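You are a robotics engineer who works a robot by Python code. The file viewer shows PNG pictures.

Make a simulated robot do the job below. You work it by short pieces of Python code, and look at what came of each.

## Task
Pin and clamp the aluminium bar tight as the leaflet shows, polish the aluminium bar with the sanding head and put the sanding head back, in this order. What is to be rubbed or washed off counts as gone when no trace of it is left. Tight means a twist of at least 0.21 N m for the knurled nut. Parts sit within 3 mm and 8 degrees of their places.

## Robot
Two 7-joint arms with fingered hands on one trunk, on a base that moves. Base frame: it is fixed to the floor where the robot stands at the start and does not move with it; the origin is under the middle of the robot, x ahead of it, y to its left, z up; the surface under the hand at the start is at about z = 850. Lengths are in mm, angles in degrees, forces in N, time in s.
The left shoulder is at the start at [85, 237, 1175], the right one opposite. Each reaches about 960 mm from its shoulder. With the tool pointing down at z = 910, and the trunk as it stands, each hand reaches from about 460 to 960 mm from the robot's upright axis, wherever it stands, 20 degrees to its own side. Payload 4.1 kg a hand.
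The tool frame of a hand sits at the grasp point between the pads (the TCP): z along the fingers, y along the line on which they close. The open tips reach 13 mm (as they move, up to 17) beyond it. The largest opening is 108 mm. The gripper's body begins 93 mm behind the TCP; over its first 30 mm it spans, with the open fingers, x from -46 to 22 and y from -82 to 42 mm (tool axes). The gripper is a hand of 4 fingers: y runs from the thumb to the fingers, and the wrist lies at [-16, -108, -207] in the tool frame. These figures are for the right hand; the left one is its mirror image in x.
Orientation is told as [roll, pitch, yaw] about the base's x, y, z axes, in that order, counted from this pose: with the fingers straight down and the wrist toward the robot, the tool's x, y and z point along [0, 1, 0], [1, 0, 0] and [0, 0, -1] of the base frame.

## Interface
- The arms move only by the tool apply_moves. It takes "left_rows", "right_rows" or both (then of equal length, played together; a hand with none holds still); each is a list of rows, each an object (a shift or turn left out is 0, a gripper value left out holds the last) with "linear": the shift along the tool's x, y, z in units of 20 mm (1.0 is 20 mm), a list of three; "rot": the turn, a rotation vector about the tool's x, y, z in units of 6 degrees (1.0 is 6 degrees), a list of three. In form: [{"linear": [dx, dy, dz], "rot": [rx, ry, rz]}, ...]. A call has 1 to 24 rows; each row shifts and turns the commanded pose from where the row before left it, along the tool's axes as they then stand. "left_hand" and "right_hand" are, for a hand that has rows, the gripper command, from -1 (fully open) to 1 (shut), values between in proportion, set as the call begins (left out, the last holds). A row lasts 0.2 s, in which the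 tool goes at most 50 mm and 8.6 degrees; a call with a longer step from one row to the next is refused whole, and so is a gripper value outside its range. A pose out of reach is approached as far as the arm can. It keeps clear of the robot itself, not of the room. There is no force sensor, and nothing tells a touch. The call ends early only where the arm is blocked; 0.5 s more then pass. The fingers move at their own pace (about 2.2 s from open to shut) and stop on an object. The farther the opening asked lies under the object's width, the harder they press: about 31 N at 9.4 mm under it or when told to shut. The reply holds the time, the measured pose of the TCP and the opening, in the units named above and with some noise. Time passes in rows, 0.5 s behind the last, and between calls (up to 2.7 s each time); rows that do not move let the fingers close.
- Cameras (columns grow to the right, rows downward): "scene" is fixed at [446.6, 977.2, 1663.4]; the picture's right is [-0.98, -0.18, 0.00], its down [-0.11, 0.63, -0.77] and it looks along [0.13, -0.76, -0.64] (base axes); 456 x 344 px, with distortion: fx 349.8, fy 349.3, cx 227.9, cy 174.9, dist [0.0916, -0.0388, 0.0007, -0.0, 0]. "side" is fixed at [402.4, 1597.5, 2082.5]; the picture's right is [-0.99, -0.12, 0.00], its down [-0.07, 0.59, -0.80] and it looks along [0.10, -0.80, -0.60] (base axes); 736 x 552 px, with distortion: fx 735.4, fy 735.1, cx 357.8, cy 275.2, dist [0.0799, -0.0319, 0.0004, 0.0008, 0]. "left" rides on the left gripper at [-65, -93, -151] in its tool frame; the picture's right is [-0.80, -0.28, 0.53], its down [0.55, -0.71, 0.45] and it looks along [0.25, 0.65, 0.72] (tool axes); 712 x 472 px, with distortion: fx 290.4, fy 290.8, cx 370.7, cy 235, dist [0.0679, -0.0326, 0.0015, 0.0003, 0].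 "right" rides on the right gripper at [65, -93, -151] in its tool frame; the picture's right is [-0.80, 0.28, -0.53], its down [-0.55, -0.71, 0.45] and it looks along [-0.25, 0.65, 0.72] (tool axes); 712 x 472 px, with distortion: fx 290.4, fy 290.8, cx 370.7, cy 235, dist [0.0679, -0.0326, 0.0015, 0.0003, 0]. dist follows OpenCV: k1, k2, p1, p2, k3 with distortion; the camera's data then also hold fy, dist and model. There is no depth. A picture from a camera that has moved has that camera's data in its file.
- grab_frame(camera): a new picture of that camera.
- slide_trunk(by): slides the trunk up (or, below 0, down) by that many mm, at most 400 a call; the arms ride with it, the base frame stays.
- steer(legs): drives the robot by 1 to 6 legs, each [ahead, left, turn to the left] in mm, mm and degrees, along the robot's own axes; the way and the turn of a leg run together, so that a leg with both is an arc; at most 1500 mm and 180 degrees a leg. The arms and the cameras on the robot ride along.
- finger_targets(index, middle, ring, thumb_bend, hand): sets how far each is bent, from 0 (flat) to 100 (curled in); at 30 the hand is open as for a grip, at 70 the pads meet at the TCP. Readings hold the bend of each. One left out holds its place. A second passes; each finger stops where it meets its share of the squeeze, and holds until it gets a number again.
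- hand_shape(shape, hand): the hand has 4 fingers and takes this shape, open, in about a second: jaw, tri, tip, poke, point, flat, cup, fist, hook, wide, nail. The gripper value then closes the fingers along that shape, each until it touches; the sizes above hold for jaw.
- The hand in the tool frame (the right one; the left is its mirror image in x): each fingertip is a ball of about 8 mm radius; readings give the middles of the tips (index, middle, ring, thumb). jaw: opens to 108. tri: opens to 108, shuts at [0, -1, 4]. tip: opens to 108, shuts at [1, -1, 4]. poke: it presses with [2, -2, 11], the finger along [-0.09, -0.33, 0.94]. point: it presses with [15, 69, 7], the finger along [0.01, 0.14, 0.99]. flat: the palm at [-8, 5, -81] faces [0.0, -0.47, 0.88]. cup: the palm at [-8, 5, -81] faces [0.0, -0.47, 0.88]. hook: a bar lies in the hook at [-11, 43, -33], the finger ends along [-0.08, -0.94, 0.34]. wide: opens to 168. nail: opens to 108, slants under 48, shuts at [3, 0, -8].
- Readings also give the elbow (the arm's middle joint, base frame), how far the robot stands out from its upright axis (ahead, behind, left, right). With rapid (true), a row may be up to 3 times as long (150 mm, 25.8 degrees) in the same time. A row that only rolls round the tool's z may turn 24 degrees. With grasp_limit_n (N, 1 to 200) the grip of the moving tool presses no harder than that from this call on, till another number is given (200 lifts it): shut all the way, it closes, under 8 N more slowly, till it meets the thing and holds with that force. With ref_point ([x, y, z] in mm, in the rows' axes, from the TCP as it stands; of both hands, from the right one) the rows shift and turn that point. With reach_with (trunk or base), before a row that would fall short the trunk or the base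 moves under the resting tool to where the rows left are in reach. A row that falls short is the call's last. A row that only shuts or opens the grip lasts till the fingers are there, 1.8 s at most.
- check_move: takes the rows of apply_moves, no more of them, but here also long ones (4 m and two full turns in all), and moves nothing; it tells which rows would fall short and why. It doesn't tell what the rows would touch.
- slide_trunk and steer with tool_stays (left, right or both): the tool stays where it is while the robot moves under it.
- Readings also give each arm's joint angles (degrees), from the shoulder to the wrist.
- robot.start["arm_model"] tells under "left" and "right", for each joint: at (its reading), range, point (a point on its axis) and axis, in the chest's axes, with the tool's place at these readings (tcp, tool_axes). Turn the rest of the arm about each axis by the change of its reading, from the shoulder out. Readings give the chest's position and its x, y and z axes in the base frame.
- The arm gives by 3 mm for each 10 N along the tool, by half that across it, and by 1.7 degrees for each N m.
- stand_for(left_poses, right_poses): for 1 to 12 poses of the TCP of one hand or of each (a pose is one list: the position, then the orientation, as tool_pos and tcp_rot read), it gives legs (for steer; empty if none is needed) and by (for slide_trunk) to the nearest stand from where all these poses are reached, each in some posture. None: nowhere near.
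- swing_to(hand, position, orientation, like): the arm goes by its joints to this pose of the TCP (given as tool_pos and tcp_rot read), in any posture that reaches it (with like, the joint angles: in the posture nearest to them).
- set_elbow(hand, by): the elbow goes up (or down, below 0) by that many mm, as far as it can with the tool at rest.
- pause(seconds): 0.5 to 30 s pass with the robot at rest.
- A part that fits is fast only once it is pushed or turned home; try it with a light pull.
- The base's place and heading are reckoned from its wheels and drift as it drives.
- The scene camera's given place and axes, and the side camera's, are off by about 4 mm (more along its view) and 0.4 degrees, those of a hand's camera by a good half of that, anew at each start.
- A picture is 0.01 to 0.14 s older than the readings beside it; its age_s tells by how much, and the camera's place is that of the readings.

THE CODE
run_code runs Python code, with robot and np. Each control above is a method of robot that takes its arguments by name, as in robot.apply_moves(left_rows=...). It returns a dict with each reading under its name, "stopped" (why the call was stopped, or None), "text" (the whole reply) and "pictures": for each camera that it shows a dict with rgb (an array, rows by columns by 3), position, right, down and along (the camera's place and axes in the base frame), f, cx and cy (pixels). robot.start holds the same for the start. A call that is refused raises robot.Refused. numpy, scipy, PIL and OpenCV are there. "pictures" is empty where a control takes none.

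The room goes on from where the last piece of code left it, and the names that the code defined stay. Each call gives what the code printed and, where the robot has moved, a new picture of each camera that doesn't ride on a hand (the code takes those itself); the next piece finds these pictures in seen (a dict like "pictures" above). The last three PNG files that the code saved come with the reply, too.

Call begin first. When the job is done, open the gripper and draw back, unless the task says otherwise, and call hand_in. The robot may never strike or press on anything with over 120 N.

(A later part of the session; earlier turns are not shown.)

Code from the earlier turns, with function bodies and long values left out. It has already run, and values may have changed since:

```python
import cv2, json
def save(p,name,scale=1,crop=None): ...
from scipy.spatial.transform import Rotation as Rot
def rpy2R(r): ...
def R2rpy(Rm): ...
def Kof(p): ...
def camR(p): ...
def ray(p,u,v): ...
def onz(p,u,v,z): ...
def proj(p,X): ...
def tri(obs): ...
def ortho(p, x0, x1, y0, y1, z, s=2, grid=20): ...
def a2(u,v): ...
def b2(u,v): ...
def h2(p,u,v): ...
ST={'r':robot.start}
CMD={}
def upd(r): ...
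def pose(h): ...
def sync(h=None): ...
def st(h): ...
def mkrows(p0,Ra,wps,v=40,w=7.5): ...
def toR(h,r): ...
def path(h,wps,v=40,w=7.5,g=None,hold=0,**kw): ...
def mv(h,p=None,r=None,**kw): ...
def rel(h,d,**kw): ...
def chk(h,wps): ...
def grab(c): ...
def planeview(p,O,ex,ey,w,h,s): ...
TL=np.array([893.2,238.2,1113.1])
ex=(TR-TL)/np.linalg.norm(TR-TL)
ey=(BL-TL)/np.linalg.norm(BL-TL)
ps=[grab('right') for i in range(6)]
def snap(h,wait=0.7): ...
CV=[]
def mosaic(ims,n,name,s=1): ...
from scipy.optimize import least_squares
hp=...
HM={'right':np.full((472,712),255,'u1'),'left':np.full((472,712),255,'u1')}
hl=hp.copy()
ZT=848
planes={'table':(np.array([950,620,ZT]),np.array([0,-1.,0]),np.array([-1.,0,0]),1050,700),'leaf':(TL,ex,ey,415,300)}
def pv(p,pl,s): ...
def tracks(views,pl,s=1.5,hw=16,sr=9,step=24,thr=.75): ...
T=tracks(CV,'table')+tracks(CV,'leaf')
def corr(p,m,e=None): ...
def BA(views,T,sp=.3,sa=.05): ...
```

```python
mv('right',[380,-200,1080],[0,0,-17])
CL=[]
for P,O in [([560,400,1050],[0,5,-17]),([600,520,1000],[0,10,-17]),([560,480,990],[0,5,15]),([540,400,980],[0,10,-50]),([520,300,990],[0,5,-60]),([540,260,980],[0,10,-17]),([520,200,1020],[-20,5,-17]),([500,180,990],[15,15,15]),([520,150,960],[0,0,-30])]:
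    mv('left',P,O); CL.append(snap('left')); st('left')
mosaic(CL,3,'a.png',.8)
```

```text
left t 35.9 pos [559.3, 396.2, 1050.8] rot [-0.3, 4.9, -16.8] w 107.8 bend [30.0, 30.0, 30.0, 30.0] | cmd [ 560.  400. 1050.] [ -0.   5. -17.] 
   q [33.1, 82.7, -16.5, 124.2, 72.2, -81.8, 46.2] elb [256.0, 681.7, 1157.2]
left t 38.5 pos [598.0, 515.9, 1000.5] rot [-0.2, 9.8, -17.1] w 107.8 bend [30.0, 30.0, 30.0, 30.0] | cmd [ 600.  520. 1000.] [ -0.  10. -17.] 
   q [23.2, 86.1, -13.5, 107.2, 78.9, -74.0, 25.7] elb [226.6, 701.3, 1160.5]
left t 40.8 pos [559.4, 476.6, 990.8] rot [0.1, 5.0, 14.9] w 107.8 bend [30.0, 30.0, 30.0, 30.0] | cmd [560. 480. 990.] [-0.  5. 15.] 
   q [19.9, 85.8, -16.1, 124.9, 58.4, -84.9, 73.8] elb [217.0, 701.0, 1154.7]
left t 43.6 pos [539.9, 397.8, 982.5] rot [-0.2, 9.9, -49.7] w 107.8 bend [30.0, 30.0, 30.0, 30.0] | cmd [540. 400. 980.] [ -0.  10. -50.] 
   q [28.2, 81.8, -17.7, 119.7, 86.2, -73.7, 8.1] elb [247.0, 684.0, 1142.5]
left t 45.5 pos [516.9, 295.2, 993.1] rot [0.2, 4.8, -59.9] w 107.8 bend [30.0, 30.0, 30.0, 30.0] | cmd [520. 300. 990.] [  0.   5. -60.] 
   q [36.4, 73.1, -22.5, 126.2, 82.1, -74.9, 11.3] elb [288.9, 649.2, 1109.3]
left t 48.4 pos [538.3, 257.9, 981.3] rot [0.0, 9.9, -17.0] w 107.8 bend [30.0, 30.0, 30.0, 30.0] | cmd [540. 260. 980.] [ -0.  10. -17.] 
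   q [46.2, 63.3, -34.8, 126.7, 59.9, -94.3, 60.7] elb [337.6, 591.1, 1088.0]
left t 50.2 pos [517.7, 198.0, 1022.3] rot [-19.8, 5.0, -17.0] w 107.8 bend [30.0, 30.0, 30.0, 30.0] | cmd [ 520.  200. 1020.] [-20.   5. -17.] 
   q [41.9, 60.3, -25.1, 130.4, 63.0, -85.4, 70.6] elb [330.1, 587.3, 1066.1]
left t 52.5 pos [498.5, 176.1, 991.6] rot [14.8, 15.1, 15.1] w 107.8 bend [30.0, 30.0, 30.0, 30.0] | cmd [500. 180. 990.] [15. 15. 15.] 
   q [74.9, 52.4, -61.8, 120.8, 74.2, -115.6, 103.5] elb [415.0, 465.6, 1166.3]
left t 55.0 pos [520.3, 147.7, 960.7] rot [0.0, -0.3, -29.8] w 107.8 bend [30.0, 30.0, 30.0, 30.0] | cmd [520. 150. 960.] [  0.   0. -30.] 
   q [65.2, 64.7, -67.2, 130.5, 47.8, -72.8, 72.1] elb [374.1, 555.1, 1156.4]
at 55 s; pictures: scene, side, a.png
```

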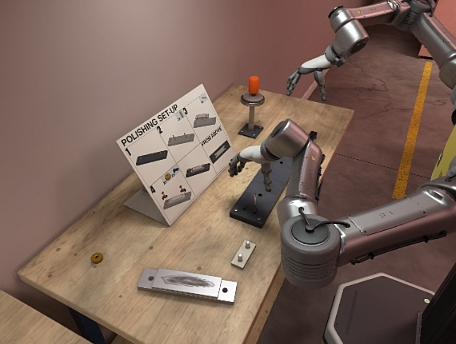

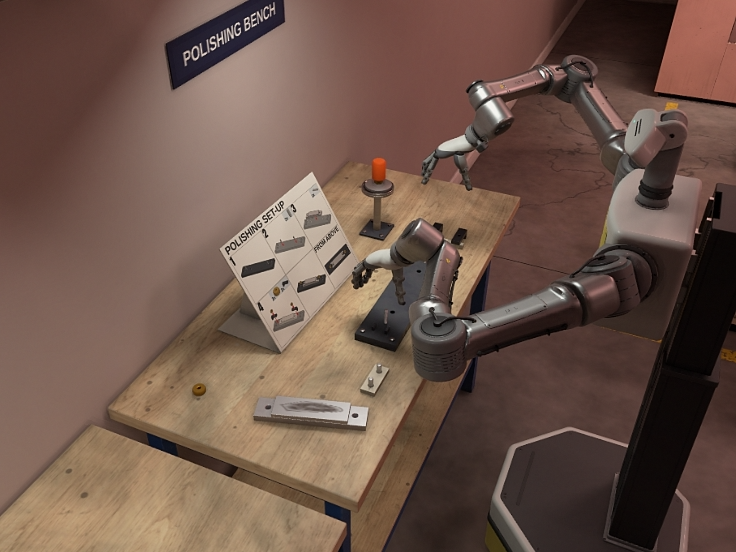

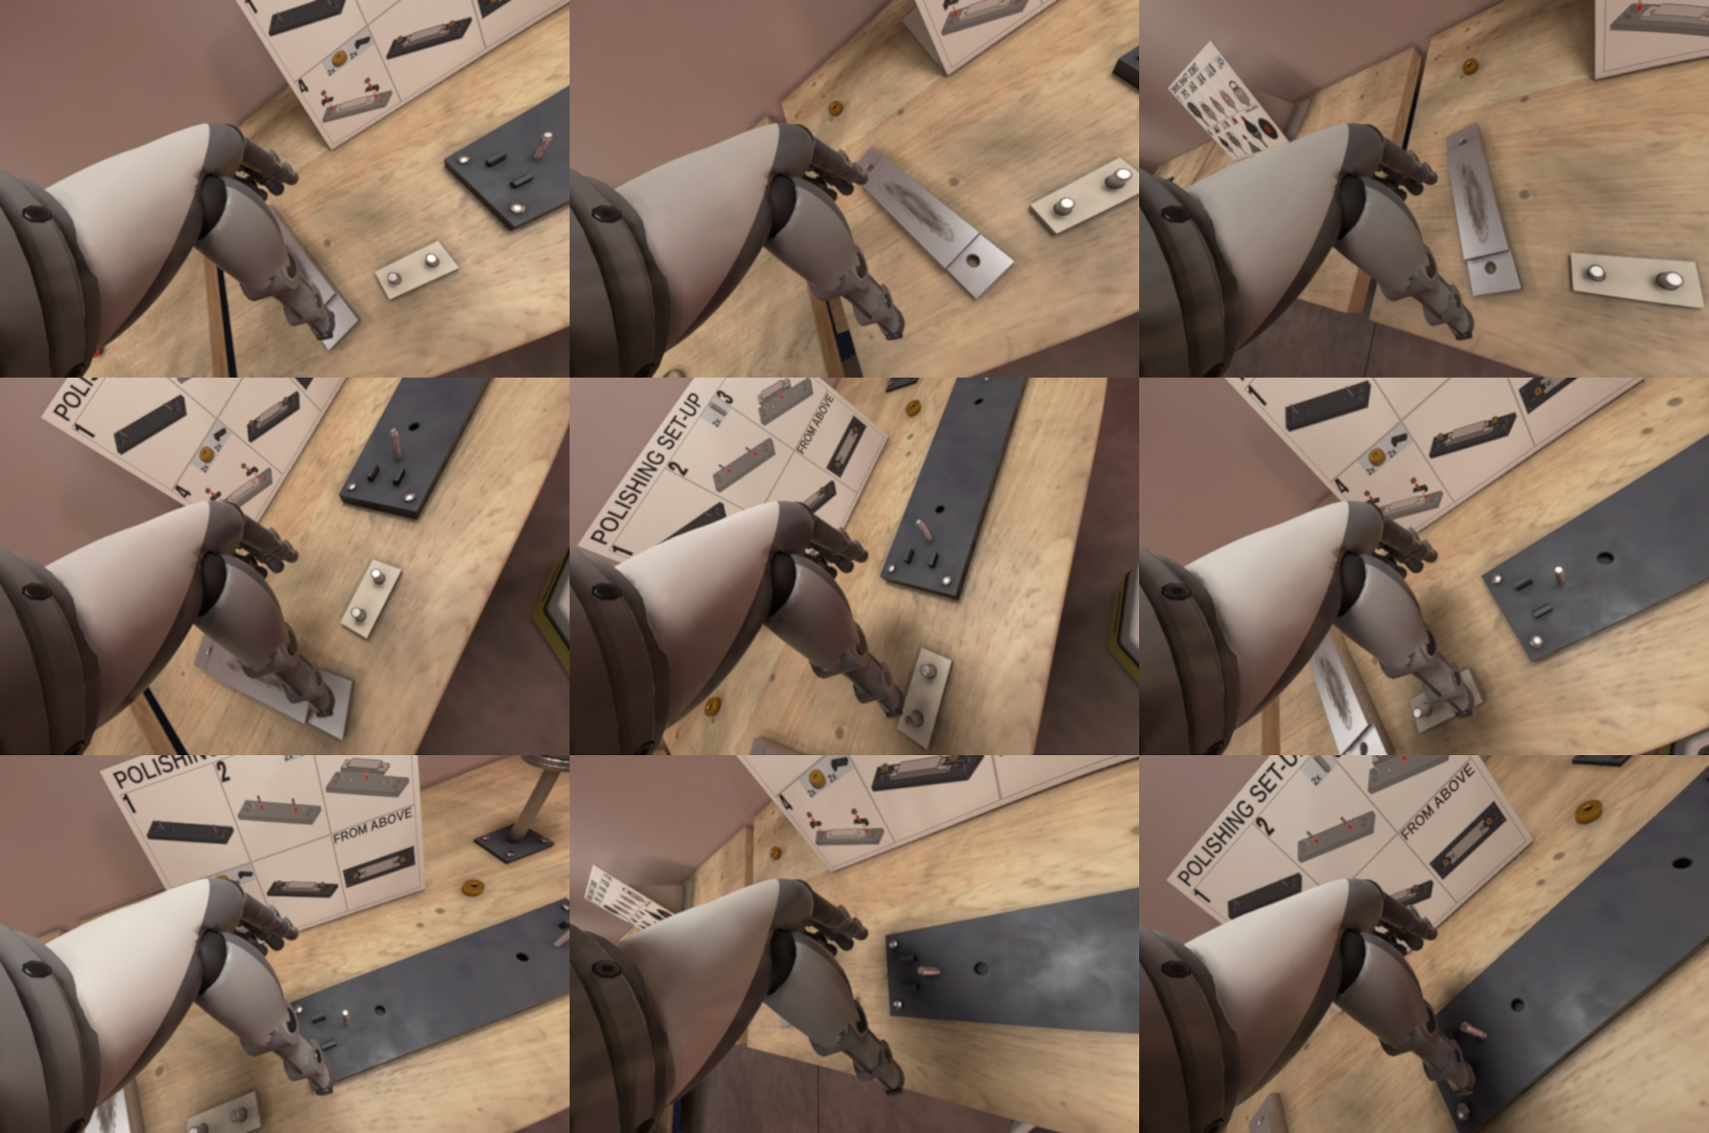

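```python
ZT=852;planes['table']=(np.array([950,620,ZT]),np.array([0,-1.,0]),np.array([-1.,0,0]),1050,700)
AV=CV+CL
T=tracks(AV,'table',step=28)+tracks(AV,'leaf',step=28)
print(len(T),sum(t[2]=='table' for t in T),np.bincount([o[0] for t in T for o in t[1]]))
x,X,cs=BA(AV,T,.4,.06)
MOUNT={'right':x[:6],'left':x[6:12]}
tb=np.array([t[2]=='table' for t in T]);Xt=X[tb];Xt=Xt[abs(Xt[:,2]-np.median(Xt[:,2]))<2.5]
print(np.linalg.lstsq(np.c_[np.ones(len(Xt)),Xt[:,0]-500,Xt[:,1]],Xt[:,2],rcond=None)[0].round(4).tolist())
TRK=(T,X)
```

```text
483 365 [ 88 107 147 135 256 166 246  74  83 209 196 170 172 219 142 176 118 106]
rms0 1.572201015202187
rms 0.12154951239672623
mount [0.89, -1.29, -0.83, 0.22, -0.24, -0.09, -1.73, 1.04, -1.67, 0.21, -0.02, 0.07] 
sd [0.43, 0.39, 0.58, 0.04, 0.04, 0.04, 0.43, 0.39, 0.57, 0.05, 0.04, 0.04]
[[0.22, 0.13, 0.1, -0.0, 0.05, -0.03], [-0.57, -0.19, -0.44, 0.01, -0.07, -0.02], [-0.13, -0.52, -0.35, 0.08, -0.02, 0.04], [-0.12, 0.21, 0.47, -0.01, 0.05, 0.08], [0.41, -0.05, -0.53, -0.02, -0.11, 0.01], [-0.29, 0.19, -0.1, 0.02, -0.05, -0.01], [0.13, -0.39, 0.6, -0.02, 0.09, 0.06], [0.52, 0.27, -0.87, -0.03, 0.01, -0.05], [-0.21, -0.17, 0.89, 0.01, 0.07, -0.02], [0.23, 0.57, -0.11, -0.05, 0.0, -0.06], [0.27, -0.5, -0.59, 0.04, -0.01, 0.08], [0.13, -0.05, 1.28, 0.05, 0.04, -0.06], [-0.96, -0.33, 0.2, 0.06, -0.06, -0.01], [-0.46, 0.55, -0.06, -0.05, 0.03, 0.01], [0.71, -0.62, -0.45, 0.08, 0.01, 0.05], [-0.49, -0.24, -0.22, -0.06, -0.03, 0.01], [-0.41, 0.12, 0.27, -0.05, -0.02, 0.01], [1.01, 1.01, -0.09, -0.02, 0.04, -0.04]]
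table z [850.2 850.9 851.3]
[850.984, -0.0008, -0.0003]
at 55 s; pictures: none, as the robot has not moved
```

```python
from scipy.ndimage import map_coordinates
from scipy.optimize import minimize
def vis(p,X):
    Xc=camR(p)@(np.array(X)-p['position'])
    if Xc[2]<20 or np.hypot(*Xc[:2])/Xc[2]>1.5: return False
    u,v=proj(p,X)
    return 8<u<704 and 8<v<464 and (p.get('nomask') or HM[p['hand']][int(v),int(u)]>0)
def patch(p,X,w=40,s=6,gam=.7):
    im=planeview(p,np.array(X,float)+[w/2,w/2,0],np.array([0,-1.,0]),np.array([-1.,0,0]),w,w,s)
    return (255*(im/255.)**gam).astype('u1')
def patches(views,X,r=None,w=40,s=5,n=8):
    out=[]
    for i,p in enumerate(views):
        if not vis(p,X): continue
        im=patch(p,X,w,s).copy();c=int(w*s/2)
        if r:
            for a in np.arange(0,360,30): cv2.circle(im,(int(round(c+r*s*np.cos(np.radians(a)))),int(round(c+r*s*np.sin(np.radians(a))))),1,(0,255,0),-1)
        cv2.circle(im,(c,c),1,(255,0,0),-1);cv2.putText(im,str(i),(2,12),0,.5,(255,255,0),1);out.append(im)
    out=out[:n]
    while len(out)<n: out.append(np.zeros((int(w*s),int(w*s),3),'u1'))
    return np.hstack(out)
def fitcirc(views,X,r,sign=1,fixz=False,fixr=False,d=.7):
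    vs=[p for p in views if vis(p,X)];G=[cv2.GaussianBlur(cv2.cvtColor(p['rgb'],cv2.COLOR_RGB2GRAY).astype('f4'),(0,0),.5) for p in vs]
    a=np.linspace(0,2*np.pi,36,endpoint=False);E=np.c_[np.cos(a),np.sin(a),0*a]
    def cost(v):
        c=v[:3].copy();rr=r if fixr else v[3]
        if fixz:c[2]=X[2]
        t=0
        for p,g in zip(vs,G):
            uv=proj(p,np.r_[c+E*(rr+d),c+E*(rr-d)]);I=map_coordinates(g,uv.T[::-1],order=1,mode='nearest')
            df=sign*(I[:36]-I[36:])/(I.mean()+10);t+=np.tanh(df*3).mean()
        return -t/len(vs)
    v0=np.r_[X,r].astype(float)
    s=minimize(cost,v0,method='Nelder-Mead',options={'initial_simplex':v0+np.r_[np.zeros((1,4)),np.diag([1.5,1.5,2,.7])],'xatol':.02,'fatol':1e-4})
    v=s.x.copy()
    if fixz:v[2]=X[2]
    if fixr:v[3]=r
    return v,round(-s.fun,2)
def m2(i,u,v,off=0):
    k=i-off;return (cs[i],(u-(k%3)*569.6)/.8,(v-(k//3)*377.6)/.8)
F={}
F['hR']=tri([m2(0,77,168),m2(1,746,222),m2(2,1363,216),m2(3,229,603),m2(7,741,960)])
F['hL']=tri([m2(2,1316,79),m2(4,780,595),m2(5,1388,641),m2(6,152,1003),m2(14,1605,558,9),m2(16,981,968,9)])
F['sR']=tri([m2(0,119,181),m2(1,791,237),m2(2,1390,248),m2(3,251,637)])
F['sL']=tri([m2(4,770,546),m2(5,1360,615),m2(14,1558,569,9),m2(15,345,1012,9),m2(9,548,135,9)])
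F['p1']=tri([m2(9,431,258,9),m2(10,1124,174,9),m2(11,1673,279,9),m2(12,377,574,9),m2(4,667,438)])
F['p2']=tri([m2(9,393,277,9),m2(10,1066,205,9),m2(11,1596,271,9),m2(12,356,612,9),m2(4,652,402)])
for k,v in F.items(): print(k,v)
G={}
for k,r,sg in [('hR',6.5,1),('hL',6.5,1),('sR',3.5,-1),('sL',3.5,-1),('p1',5,-1),('p2',5,-1)]:
    G[k],q=fitcirc(cs,F[k][0],r,sg);print(k,G[k],q)
save(np.vstack([patches(cs,G[k][:3],G[k][3]) for k in G]),'a.png')
```

```text
hR (array([437.7, -67. , 873.3]), [0.4, 0.3, 0.5, 0.5, 0.4])
hL (array([495.5, 119.9, 872.9]), [0.7, 0.4, 0.4, 0.3, 0.9, 0.5])
sR (array([ 423.8, -112.4,  914.9]), [0.9, 0.5, 0.3, 0.8])
sL (array([509.6, 164.9, 915.9]), [0.8, 0.4, 0.6, 0.7, 0.4])
p1 (array([508.8, 333. , 883.5]), [0.5, 0.4, 0.4, 1.4, 0.8])
p2 (array([523.5, 380.8, 882. ]), [0.8, 1.2, 0.7, 0.7, 0.7])
hR [437.3 -67.  871.9   6.4] 0.82
hL [495.4 120.2 871.9   6.2] 0.83
sR [ 423.8 -112.1  917.3    2.8] 0.85
sL [509.9 165.3 917.2   2.9] 0.68
p1 [509.1 332.9 883.4   4.4] 0.64
p2 [523.8 380.6 883.6   4.5] 0.59
at 55 s; pictures: a.png
```

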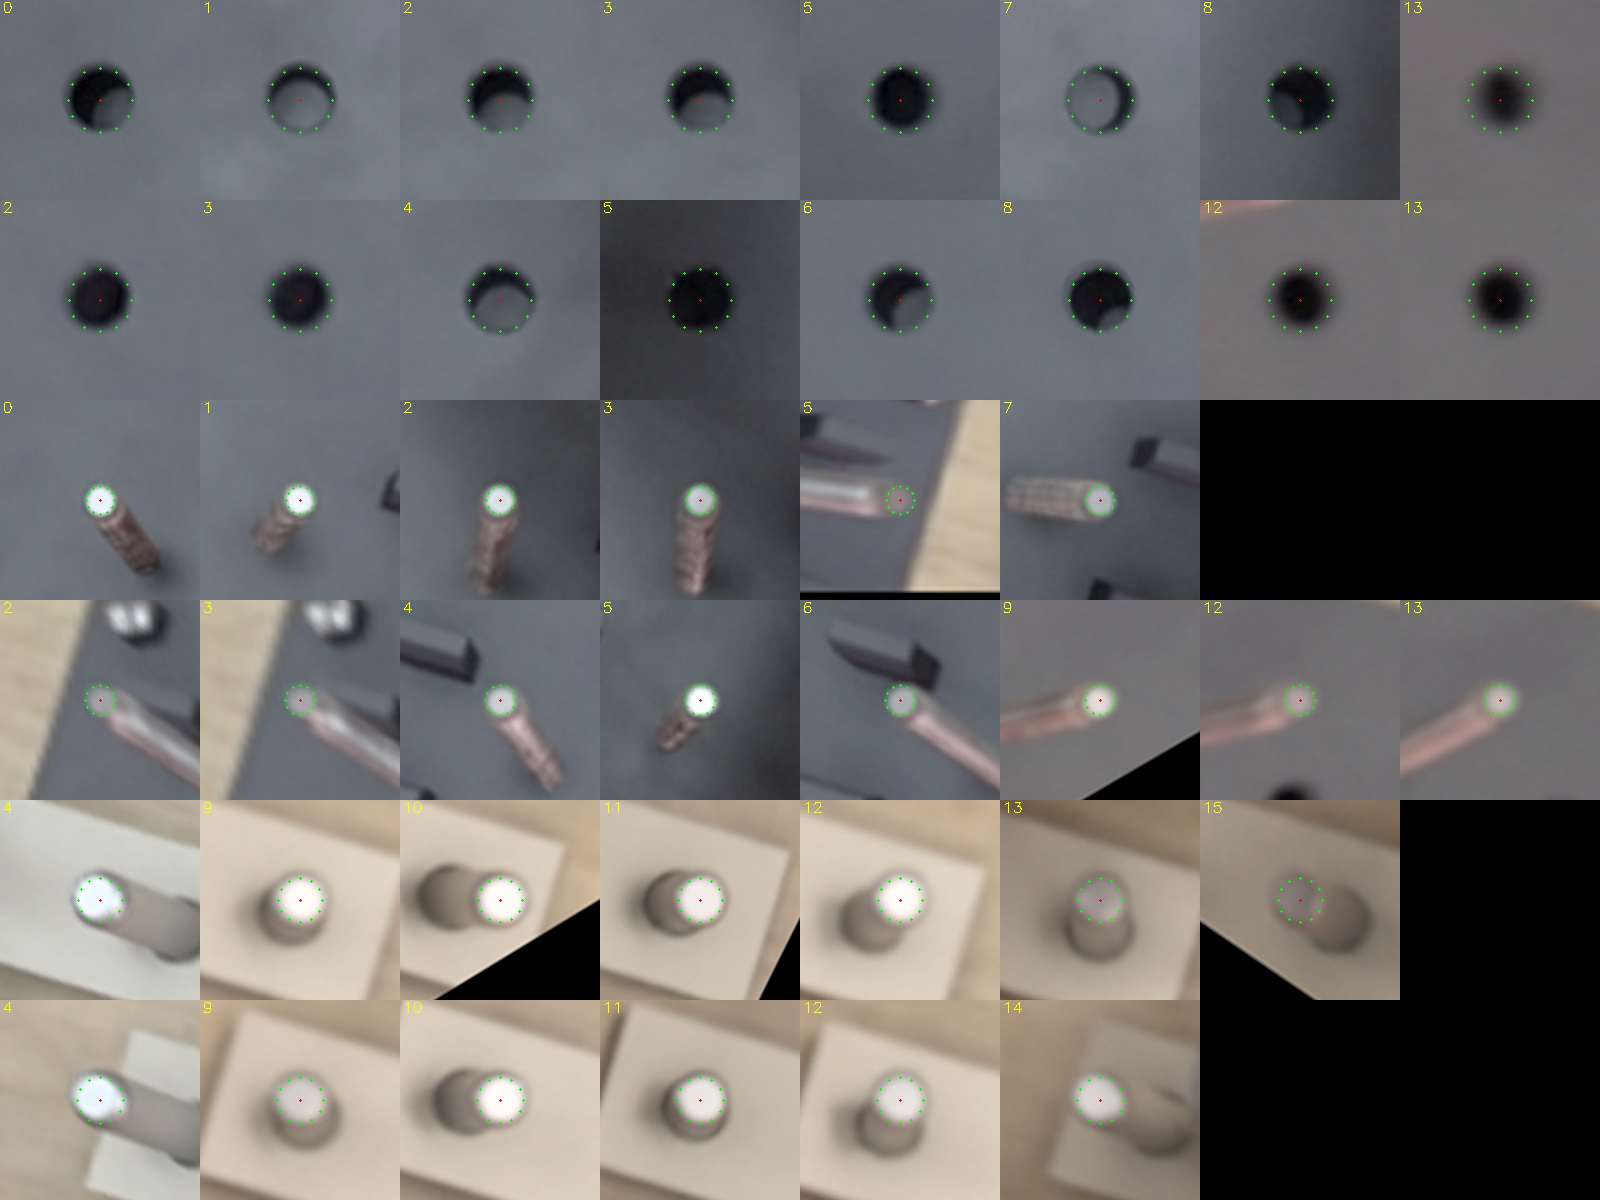

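```python
def snapc(h,wait=0.6):
    p=corr(snap(h,wait),MOUNT[h]);p['nomask']=True;return p
def both(wait=.6): a=snapc('left',wait);b=snapc('right',0);return a,b
def grip(h,g,n=1,**kw):
    r=upd(robot.apply_moves(**{h+'_rows':[{'linear':[0,0,0]}]*n,h+'_hand':float(g)},**kw));return r
def tips(h): r=ST['r'];print(h,'w',r[h+'_gripper_width'],'bend',r[h+'_bend'],'tips',r[h+'_fingertips'])
def shape(h,s): upd(robot.hand_shape(shape=s,hand=h));tips(h)
def crop(p,X,w=80,s=5,gam=.75):
    u,v=proj(p,X);M=np.array([[s,0,(w-u)*s],[0,s,(w-v)*s]]);im=cv2.warpAffine(p['rgb'],M,(2*w*s,2*w*s),flags=cv2.INTER_CUBIC)
    return (255*(im/255.)**gam).astype('u1')
mv('left',[540,260,980],[0,0,-17])
mv('right',[470,40,1000],[0,-20,5]);st('right')
ims=[]
for s in['tri','tip','nail']:
    shape('left',s)
    for g in [0,0.75]:
        grip('left',g,2);tips('left')
    a,b=both();P=pose('left')[0];ims+=[np.vstack([crop(a,P,70,4),crop(b,P,70,4)])]
save(np.hstack(ims),'a.png');save(b,'b.png',2)
```

```text
right t 58.6 pos [472.7, 42.1, 999.7] rot [0.2, -20.0, 4.8] w 108.0 bend [30.0, 30.0, 30.0, 30.0] | cmd [ 470.   40. 1000.] [  0. -20.   5.] 
   q [89.5, 40.9, -75.1, 116.7, -141.5, 72.7, -96.6] elb [227.1, -307.1, 1233.4]
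left w 105.6 bend [30.0, 30.0, 92.0, 31.0] tips [[-10.0, 61.3, 4.2], [10.2, 62.1, 4.0], [27.0, -7.7, -55.0], [6.7, -61.0, 2.1]]
left w 53.5 bend [50.0, 50.0, 95.0, 51.0] tips [[-9.6, 34.9, 4.4], [10.2, 34.1, 4.0], [26.9, -8.2, -60.2], [3.4, -35.4, 2.7]]
left w 13.3 bend [65.0, 65.0, 95.0, 65.0] tips [[-9.5, 14.3, 3.6], [9.1, 14.0, 4.0], [26.9, -8.2, -60.2], [-0.2, -15.6, 3.2]]
left w 101.8 bend [31.0, 92.0, 95.0, 31.0] tips [[-0.8, 60.8, 3.6], [10.3, -5.3, -47.8], [26.9, -8.2, -60.2], [7.0, -59.8, 2.1]]
left w 52.9 bend [50.0, 93.0, 95.0, 52.0] tips [[0.4, 33.9, 4.8], [9.9, -4.1, -50.7], [26.9, -8.2, -60.2], [3.1, -34.5, 2.6]]
left w 11.8 bend [65.0, 93.0, 95.0, 66.0] tips [[-0.8, 13.9, 4.2], [9.8, -4.1, -50.0], [26.9, -8.2, -60.2], [-1.0, -15.1, 4.0]]
left w 102.4 bend [32.0, 93.0, 95.0, 33.0] tips [[-0.5, 56.9, 4.0], [9.8, -3.9, -50.5], [26.9, -8.2, -60.2], [7.2, -59.7, 1.9]]
left w 53.3 bend [55.0, 93.0, 95.0, 30.0] tips [[-0.5, 34.6, -4.1], [9.8, -3.9, -50.5], [26.9, -8.2, -60.2], [1.7, -34.1, -6.0]]
left w 15.0 bend [72.0, 93.0, 95.0, 30.0] tips [[-1.8, 14.2, -7.5], [8.7, -4.2, -50.5], [26.9, -8.2, -60.2], [-1.2, -16.1, -8.9]]
at 75 s; pictures: scene, side, a.png, b.png
```

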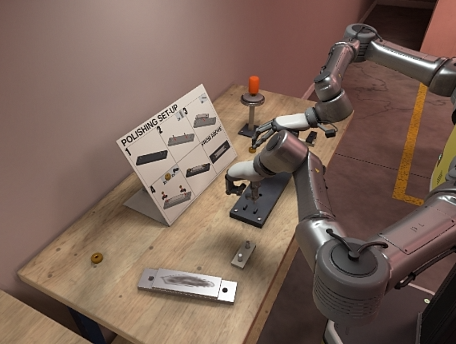

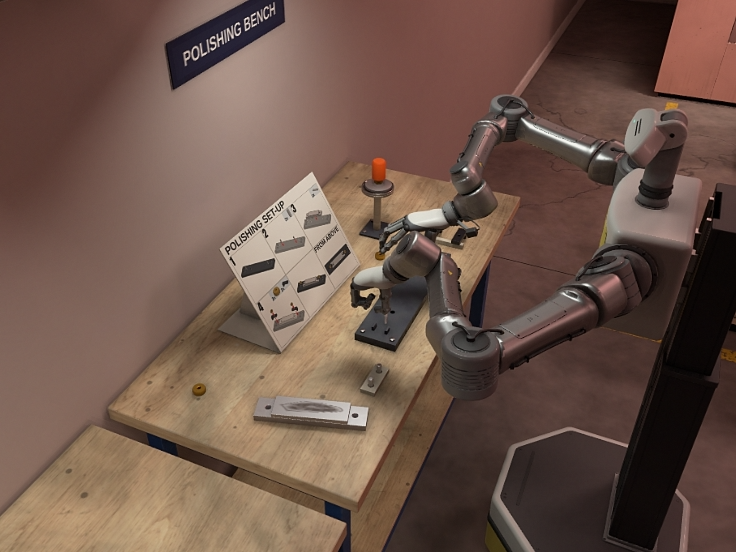

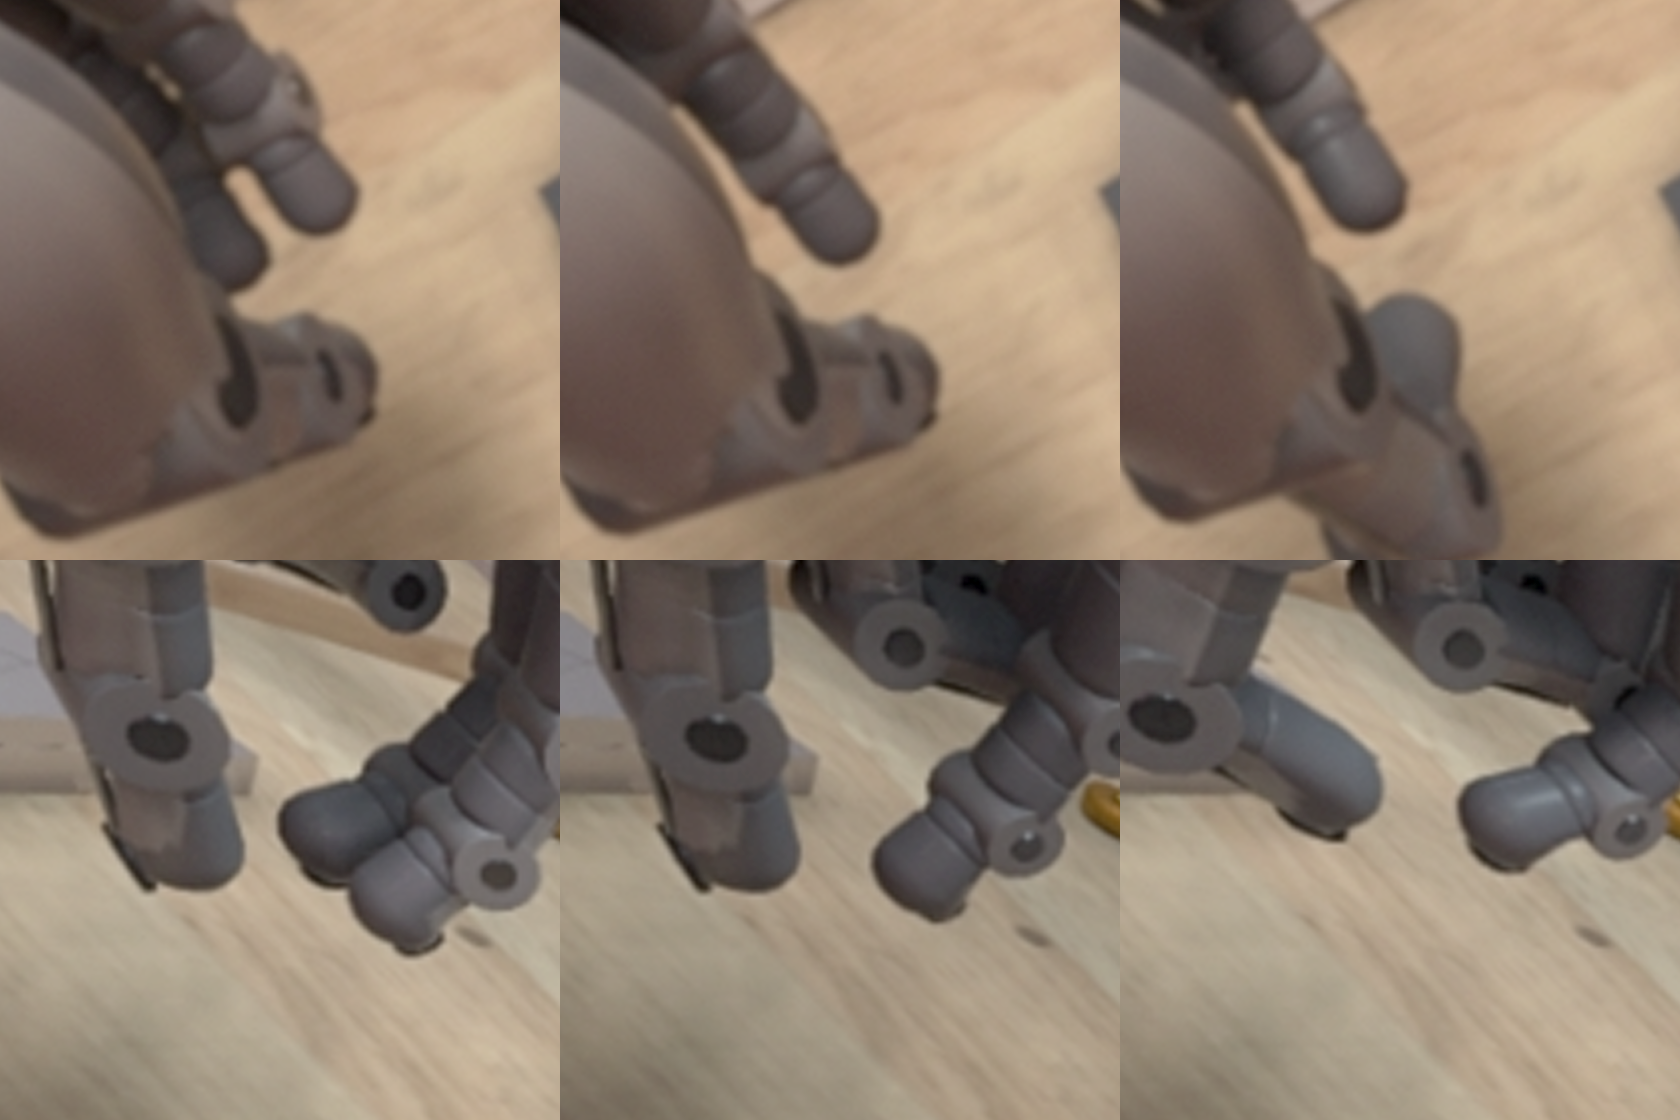

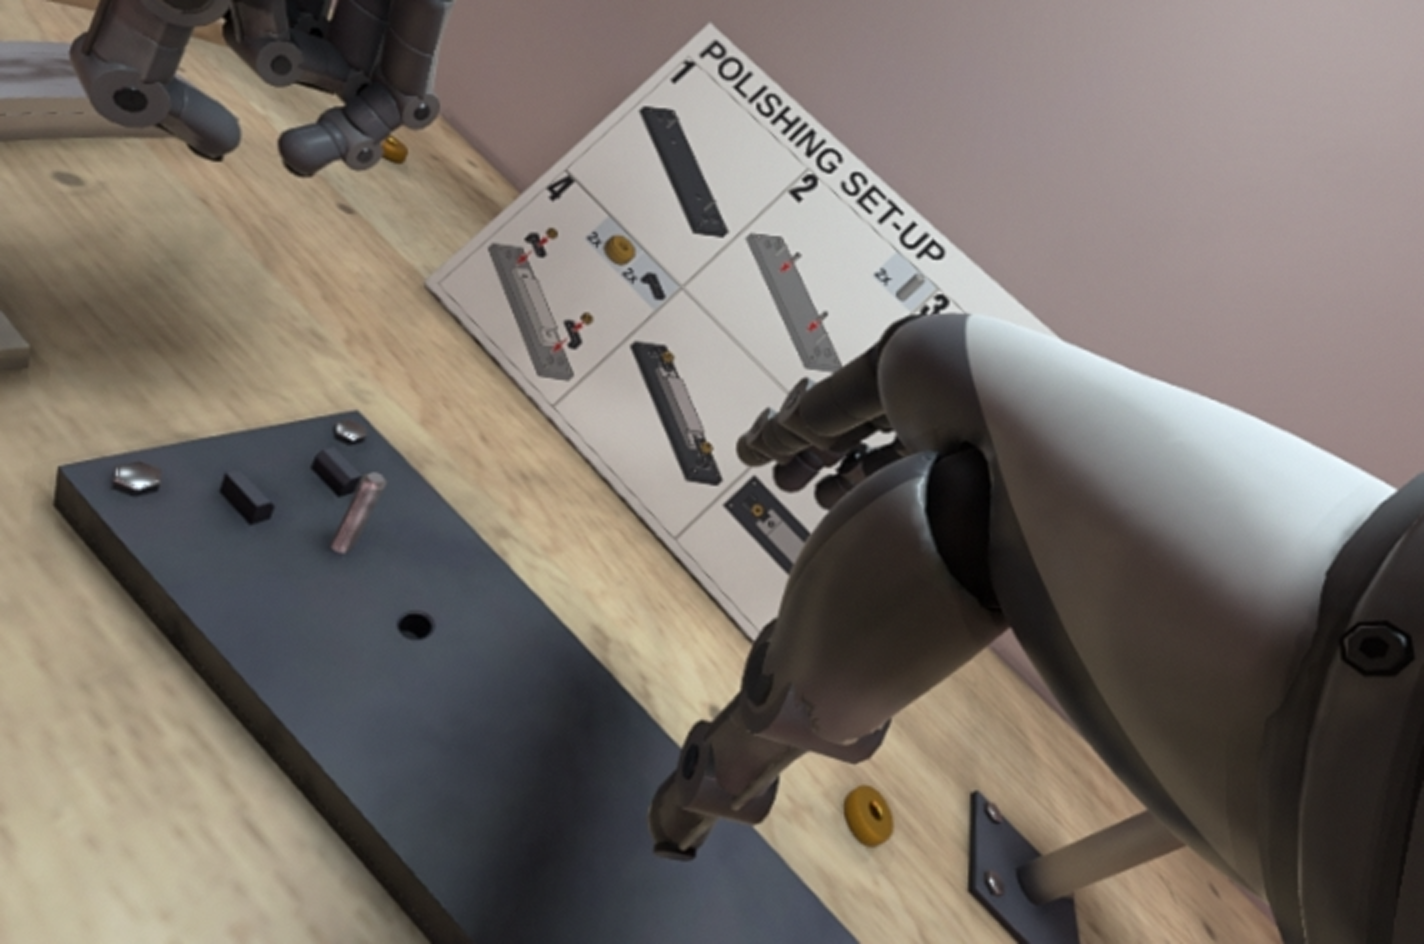

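```python
def goto(h,p,r=None,tol=.35,n=3,v=30,wait=.5,verbose=True,**kw):
    p=np.array(p,float);Rt=toR(h,r).copy()
    off=OFF[h]
    res=mv(h,p+off,Rt,v=v,hold=1,**kw)
    if res['stopped']: return res
    for i in range(n):
        upd(robot.pause(seconds=wait));e=p-pose(h)[0]
        if np.abs(e).max()<tol or np.linalg.norm(e)>8: break
        mv(h,CMD[h][0]+e*.8,Rt,hold=1)
    OFF[h]=CMD[h][0]-p if np.linalg.norm(CMD[h][0]-p)<8 else np.zeros(3)
    if verbose: st(h)
OFF={'left':np.zeros(3),'right':np.zeros(3)}
def dots(im,p,X,pts,w,s,col=(0,255,0)):
    c=proj(p,X)
    for uv in np.atleast_2d(proj(p,pts)):
        q=(uv-c+w)*s;cv2.circle(im,(int(round(q[0])),int(round(q[1]))),1,col,-1)
    return im
def circ(c,r,n=16,ax=None):
    a=np.linspace(0,2*np.pi,n,endpoint=False);E=np.c_[np.cos(a),np.sin(a),0*a]
    if ax is not None:
        ax=np.array(ax)/np.linalg.norm(ax);e1=np.cross([0,1,0],ax);e1/=np.linalg.norm(e1);E=E@np.array([e1,np.cross(ax,e1),ax])
    return np.array(c)+r*E
def tipsW(h,rd=None):
    rd=rd or ST['r'];return np.array(rd[h+'_tool_pos'])+np.array(rd[h+'_fingertips'])@rpy2R(rd[h+'_tcp_rot']).T
def show(ps,X,pts=None,w=50,s=8,name='a.png',red=None):
    out=[]
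    for p in ps:
        im=crop(p,X,w,s)
        if pts is not None: dots(im,p,X,pts,w,s)
        if red is not None: dots(im,p,X,red,w,s,(255,0,0))
        out.append(im)
    save(np.hstack(out),name)
shape('left','tri');grip('left',0.42,2);tips('left')
mv('right',[460,130,990],[0,-10,25])
P1=G['p1'][:3]
goto('left',[P1[0]-1.4,P1[1]+.4,905],[0,0,-17])
a,b=both();show([a,b],P1,circ(P1,4.5),red=tipsW('left'));save(b,'b.png',2)
```

```text
left w 102.8 bend [32.0, 34.0, 95.0, 30.0] tips [[-7.6, 55.5, 5.2], [9.2, 55.9, 3.4], [26.9, -8.2, -60.2], [7.0, -60.0, 2.1]]
left w 32.1 bend [59.0, 59.0, 95.0, 58.0] tips [[-9.1, 22.7, 4.2], [10.3, 23.1, 4.5], [26.9, -8.2, -60.2], [0.4, -23.7, 2.8]]
left t 83.9 pos [508.9, 333.8, 904.5] rot [0.1, -0.2, -16.7] w 32.2 bend [59.0, 59.0, 95.0, 58.0] | cmd [509.8 335.2 903.2] [  0.   0. -17.] 
   q [45.7, 88.8, -66.2, 136.8, 36.8, -58.3, 78.4] elb [257.7, 679.3, 1189.6]
at 85 s; pictures: scene, side, a.png, b.png
```

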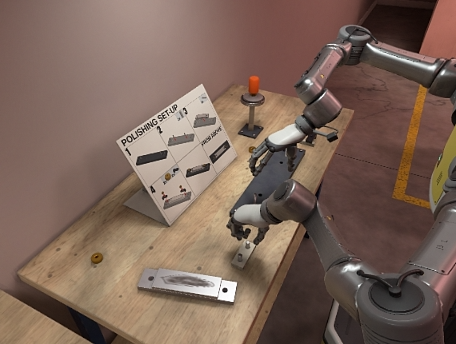

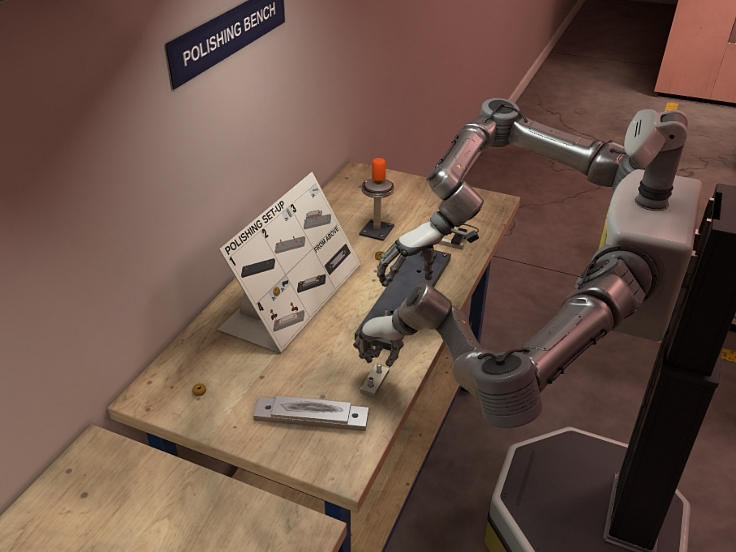

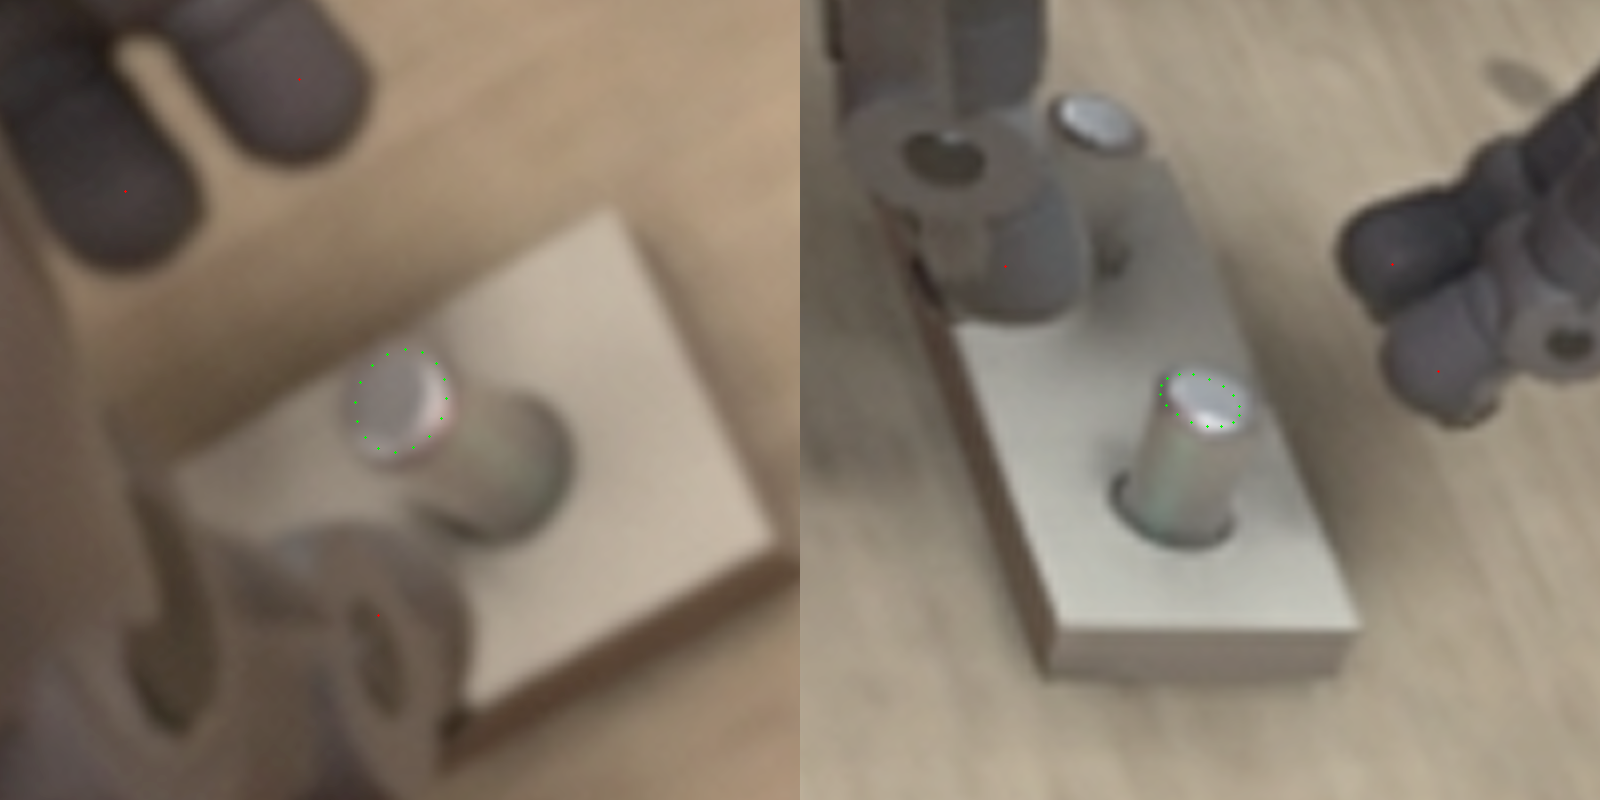

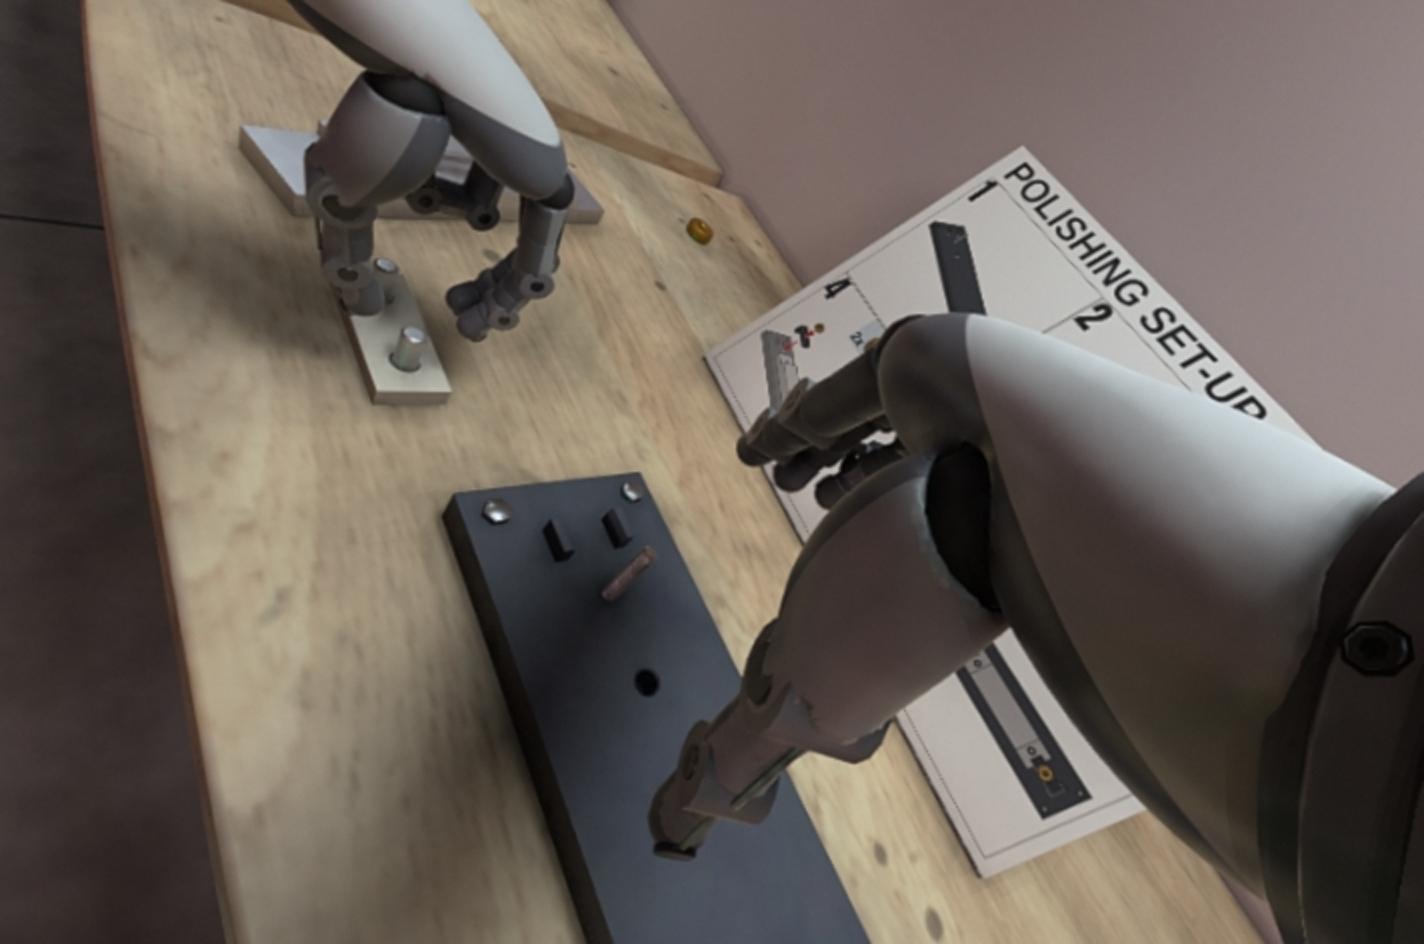

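```python
def goto(h,p,r=None,tol=.4,n=4,v=30,wait=.5,verbose=True,gain=.6,**kw):
    p=np.array(p,float);Rt=toR(h,r).copy()
    res=mv(h,p+OFF[h],Rt,v=v,hold=1,**kw)
    if res['stopped']: return res
    log=[]
    for i in range(n+1):
        upd(robot.pause(seconds=wait));e=p-pose(h)[0];log.append(e.round(1).tolist())
        if np.abs(e).max()<=tol or np.linalg.norm(e)>8 or i==n: break
        mv(h,CMD[h][0]+e*gain,Rt,hold=1)
    OFF[h]=CMD[h][0]-p if np.linalg.norm(CMD[h][0]-p)<8 else np.zeros(3)
    if verbose: print(log);st(h)
goto('left',[P1[0]-1.4,P1[1]+.4,881.5],v=8)
grip('left',1,3,grasp_limit_n=7);tips('left');upd(robot.pause(seconds=1));tips('left');st('left')
a,b=both();show([a,b],P1,circ(P1,4.5),red=tipsW('left'))
```

```text
[[0.6, -0.1, 0.4], [-1.4, 0.5, -0.7], [-0.3, -0.2, -0.1]]
left t 88.2 pos [508.0, 333.5, 881.6] rot [0.1, -0.2, -16.7] w 32.2 bend [59.0, 59.0, 95.0, 58.0] | cmd [509.3 335.4 879.6] [  0.   0. -17.] 
   q [43.0, 86.7, -66.9, 135.2, 32.8, -57.6, 79.4] elb [261.2, 675.0, 1171.3]
left w 3.6 bend [70.0, 70.0, 98.0, 67.0] tips [[-9.8, 7.4, 4.2], [9.5, 7.5, 4.3], [27.0, -7.7, -64.6], [0.1, -11.8, 2.9]]
left w 3.4 bend [70.0, 70.0, 100.0, 67.0] tips [[-8.4, 7.2, 4.8], [10.1, 7.6, 4.4], [27.6, -4.5, -70.6], [0.1, -11.8, 2.9]]
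left t 91.3 pos [508.1, 333.5, 881.6] rot [0.1, -0.2, -16.7] w 3.4 bend [70.0, 70.0, 100.0, 67.0] | cmd [509.3 335.4 879.6] [  0.   0. -17.] 
   q [43.0, 86.7, -66.9, 135.2, 32.8, -57.6, 79.4] elb [261.2, 675.0, 1171.3]
at 92 s; pictures: scene, side, a.png
```

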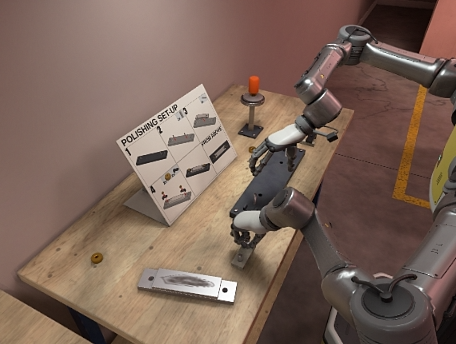

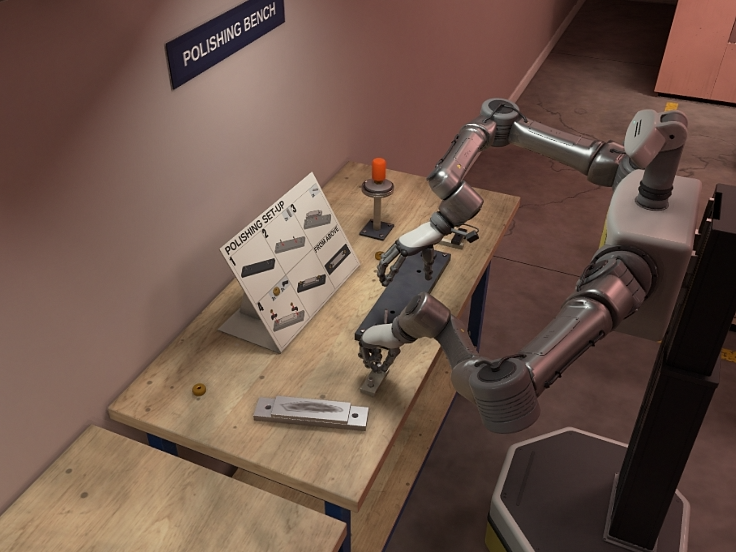

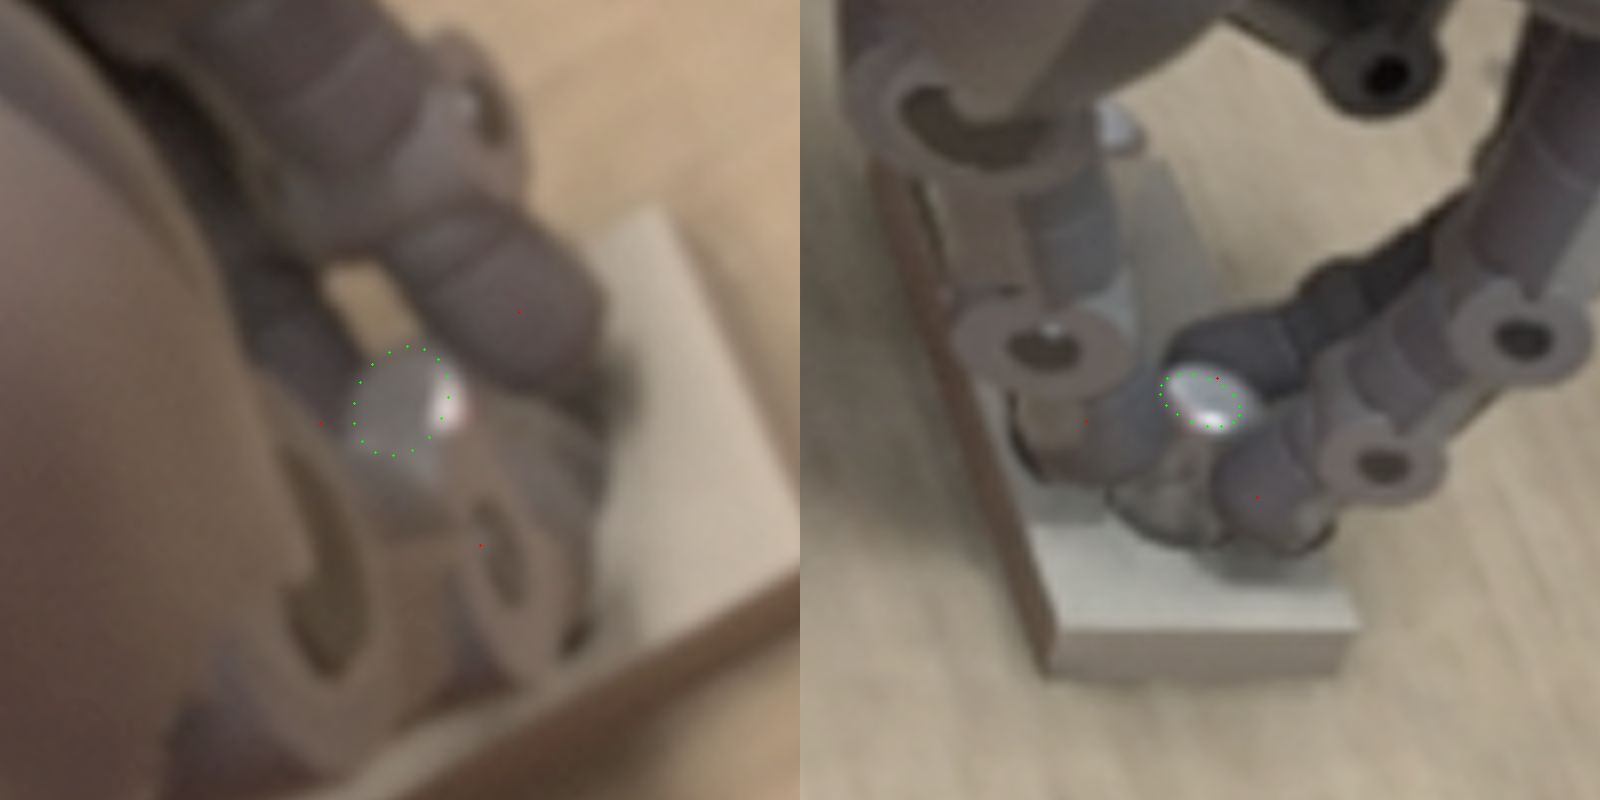

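```python
rel('left',[0,0,15],v=4);rel('left',[0,0,25],v=10)
a,b=both();st('left');tips('left')
tp,tR=pose('left');Pt=tp+[1.1,-.6,1.9]
show([a,b],Pt-[0,0,15],np.r_[circ(Pt,4.5),circ(Pt-[0,0,30],6)],red=tipsW('left'))
```

```text
left t 94.9 pos [507.4, 334.0, 919.8] rot [0.1, -0.2, -16.7] w 5.0 bend [69.0, 70.0, 100.0, 66.0] | cmd [509.3 335.4 919.6] [  0.   0. -17.] 
   q [46.8, 89.9, -64.6, 137.8, 39.7, -59.1, 77.4] elb [254.5, 682.3, 1195.9]
left w 5.0 bend [69.0, 70.0, 100.0, 66.0] tips [[-9.2, 7.1, 5.3], [10.1, 7.6, 4.4], [27.6, -4.5, -70.6], [-1.4, -12.5, 1.6]]
at 95 s; pictures: scene, side, a.png
```

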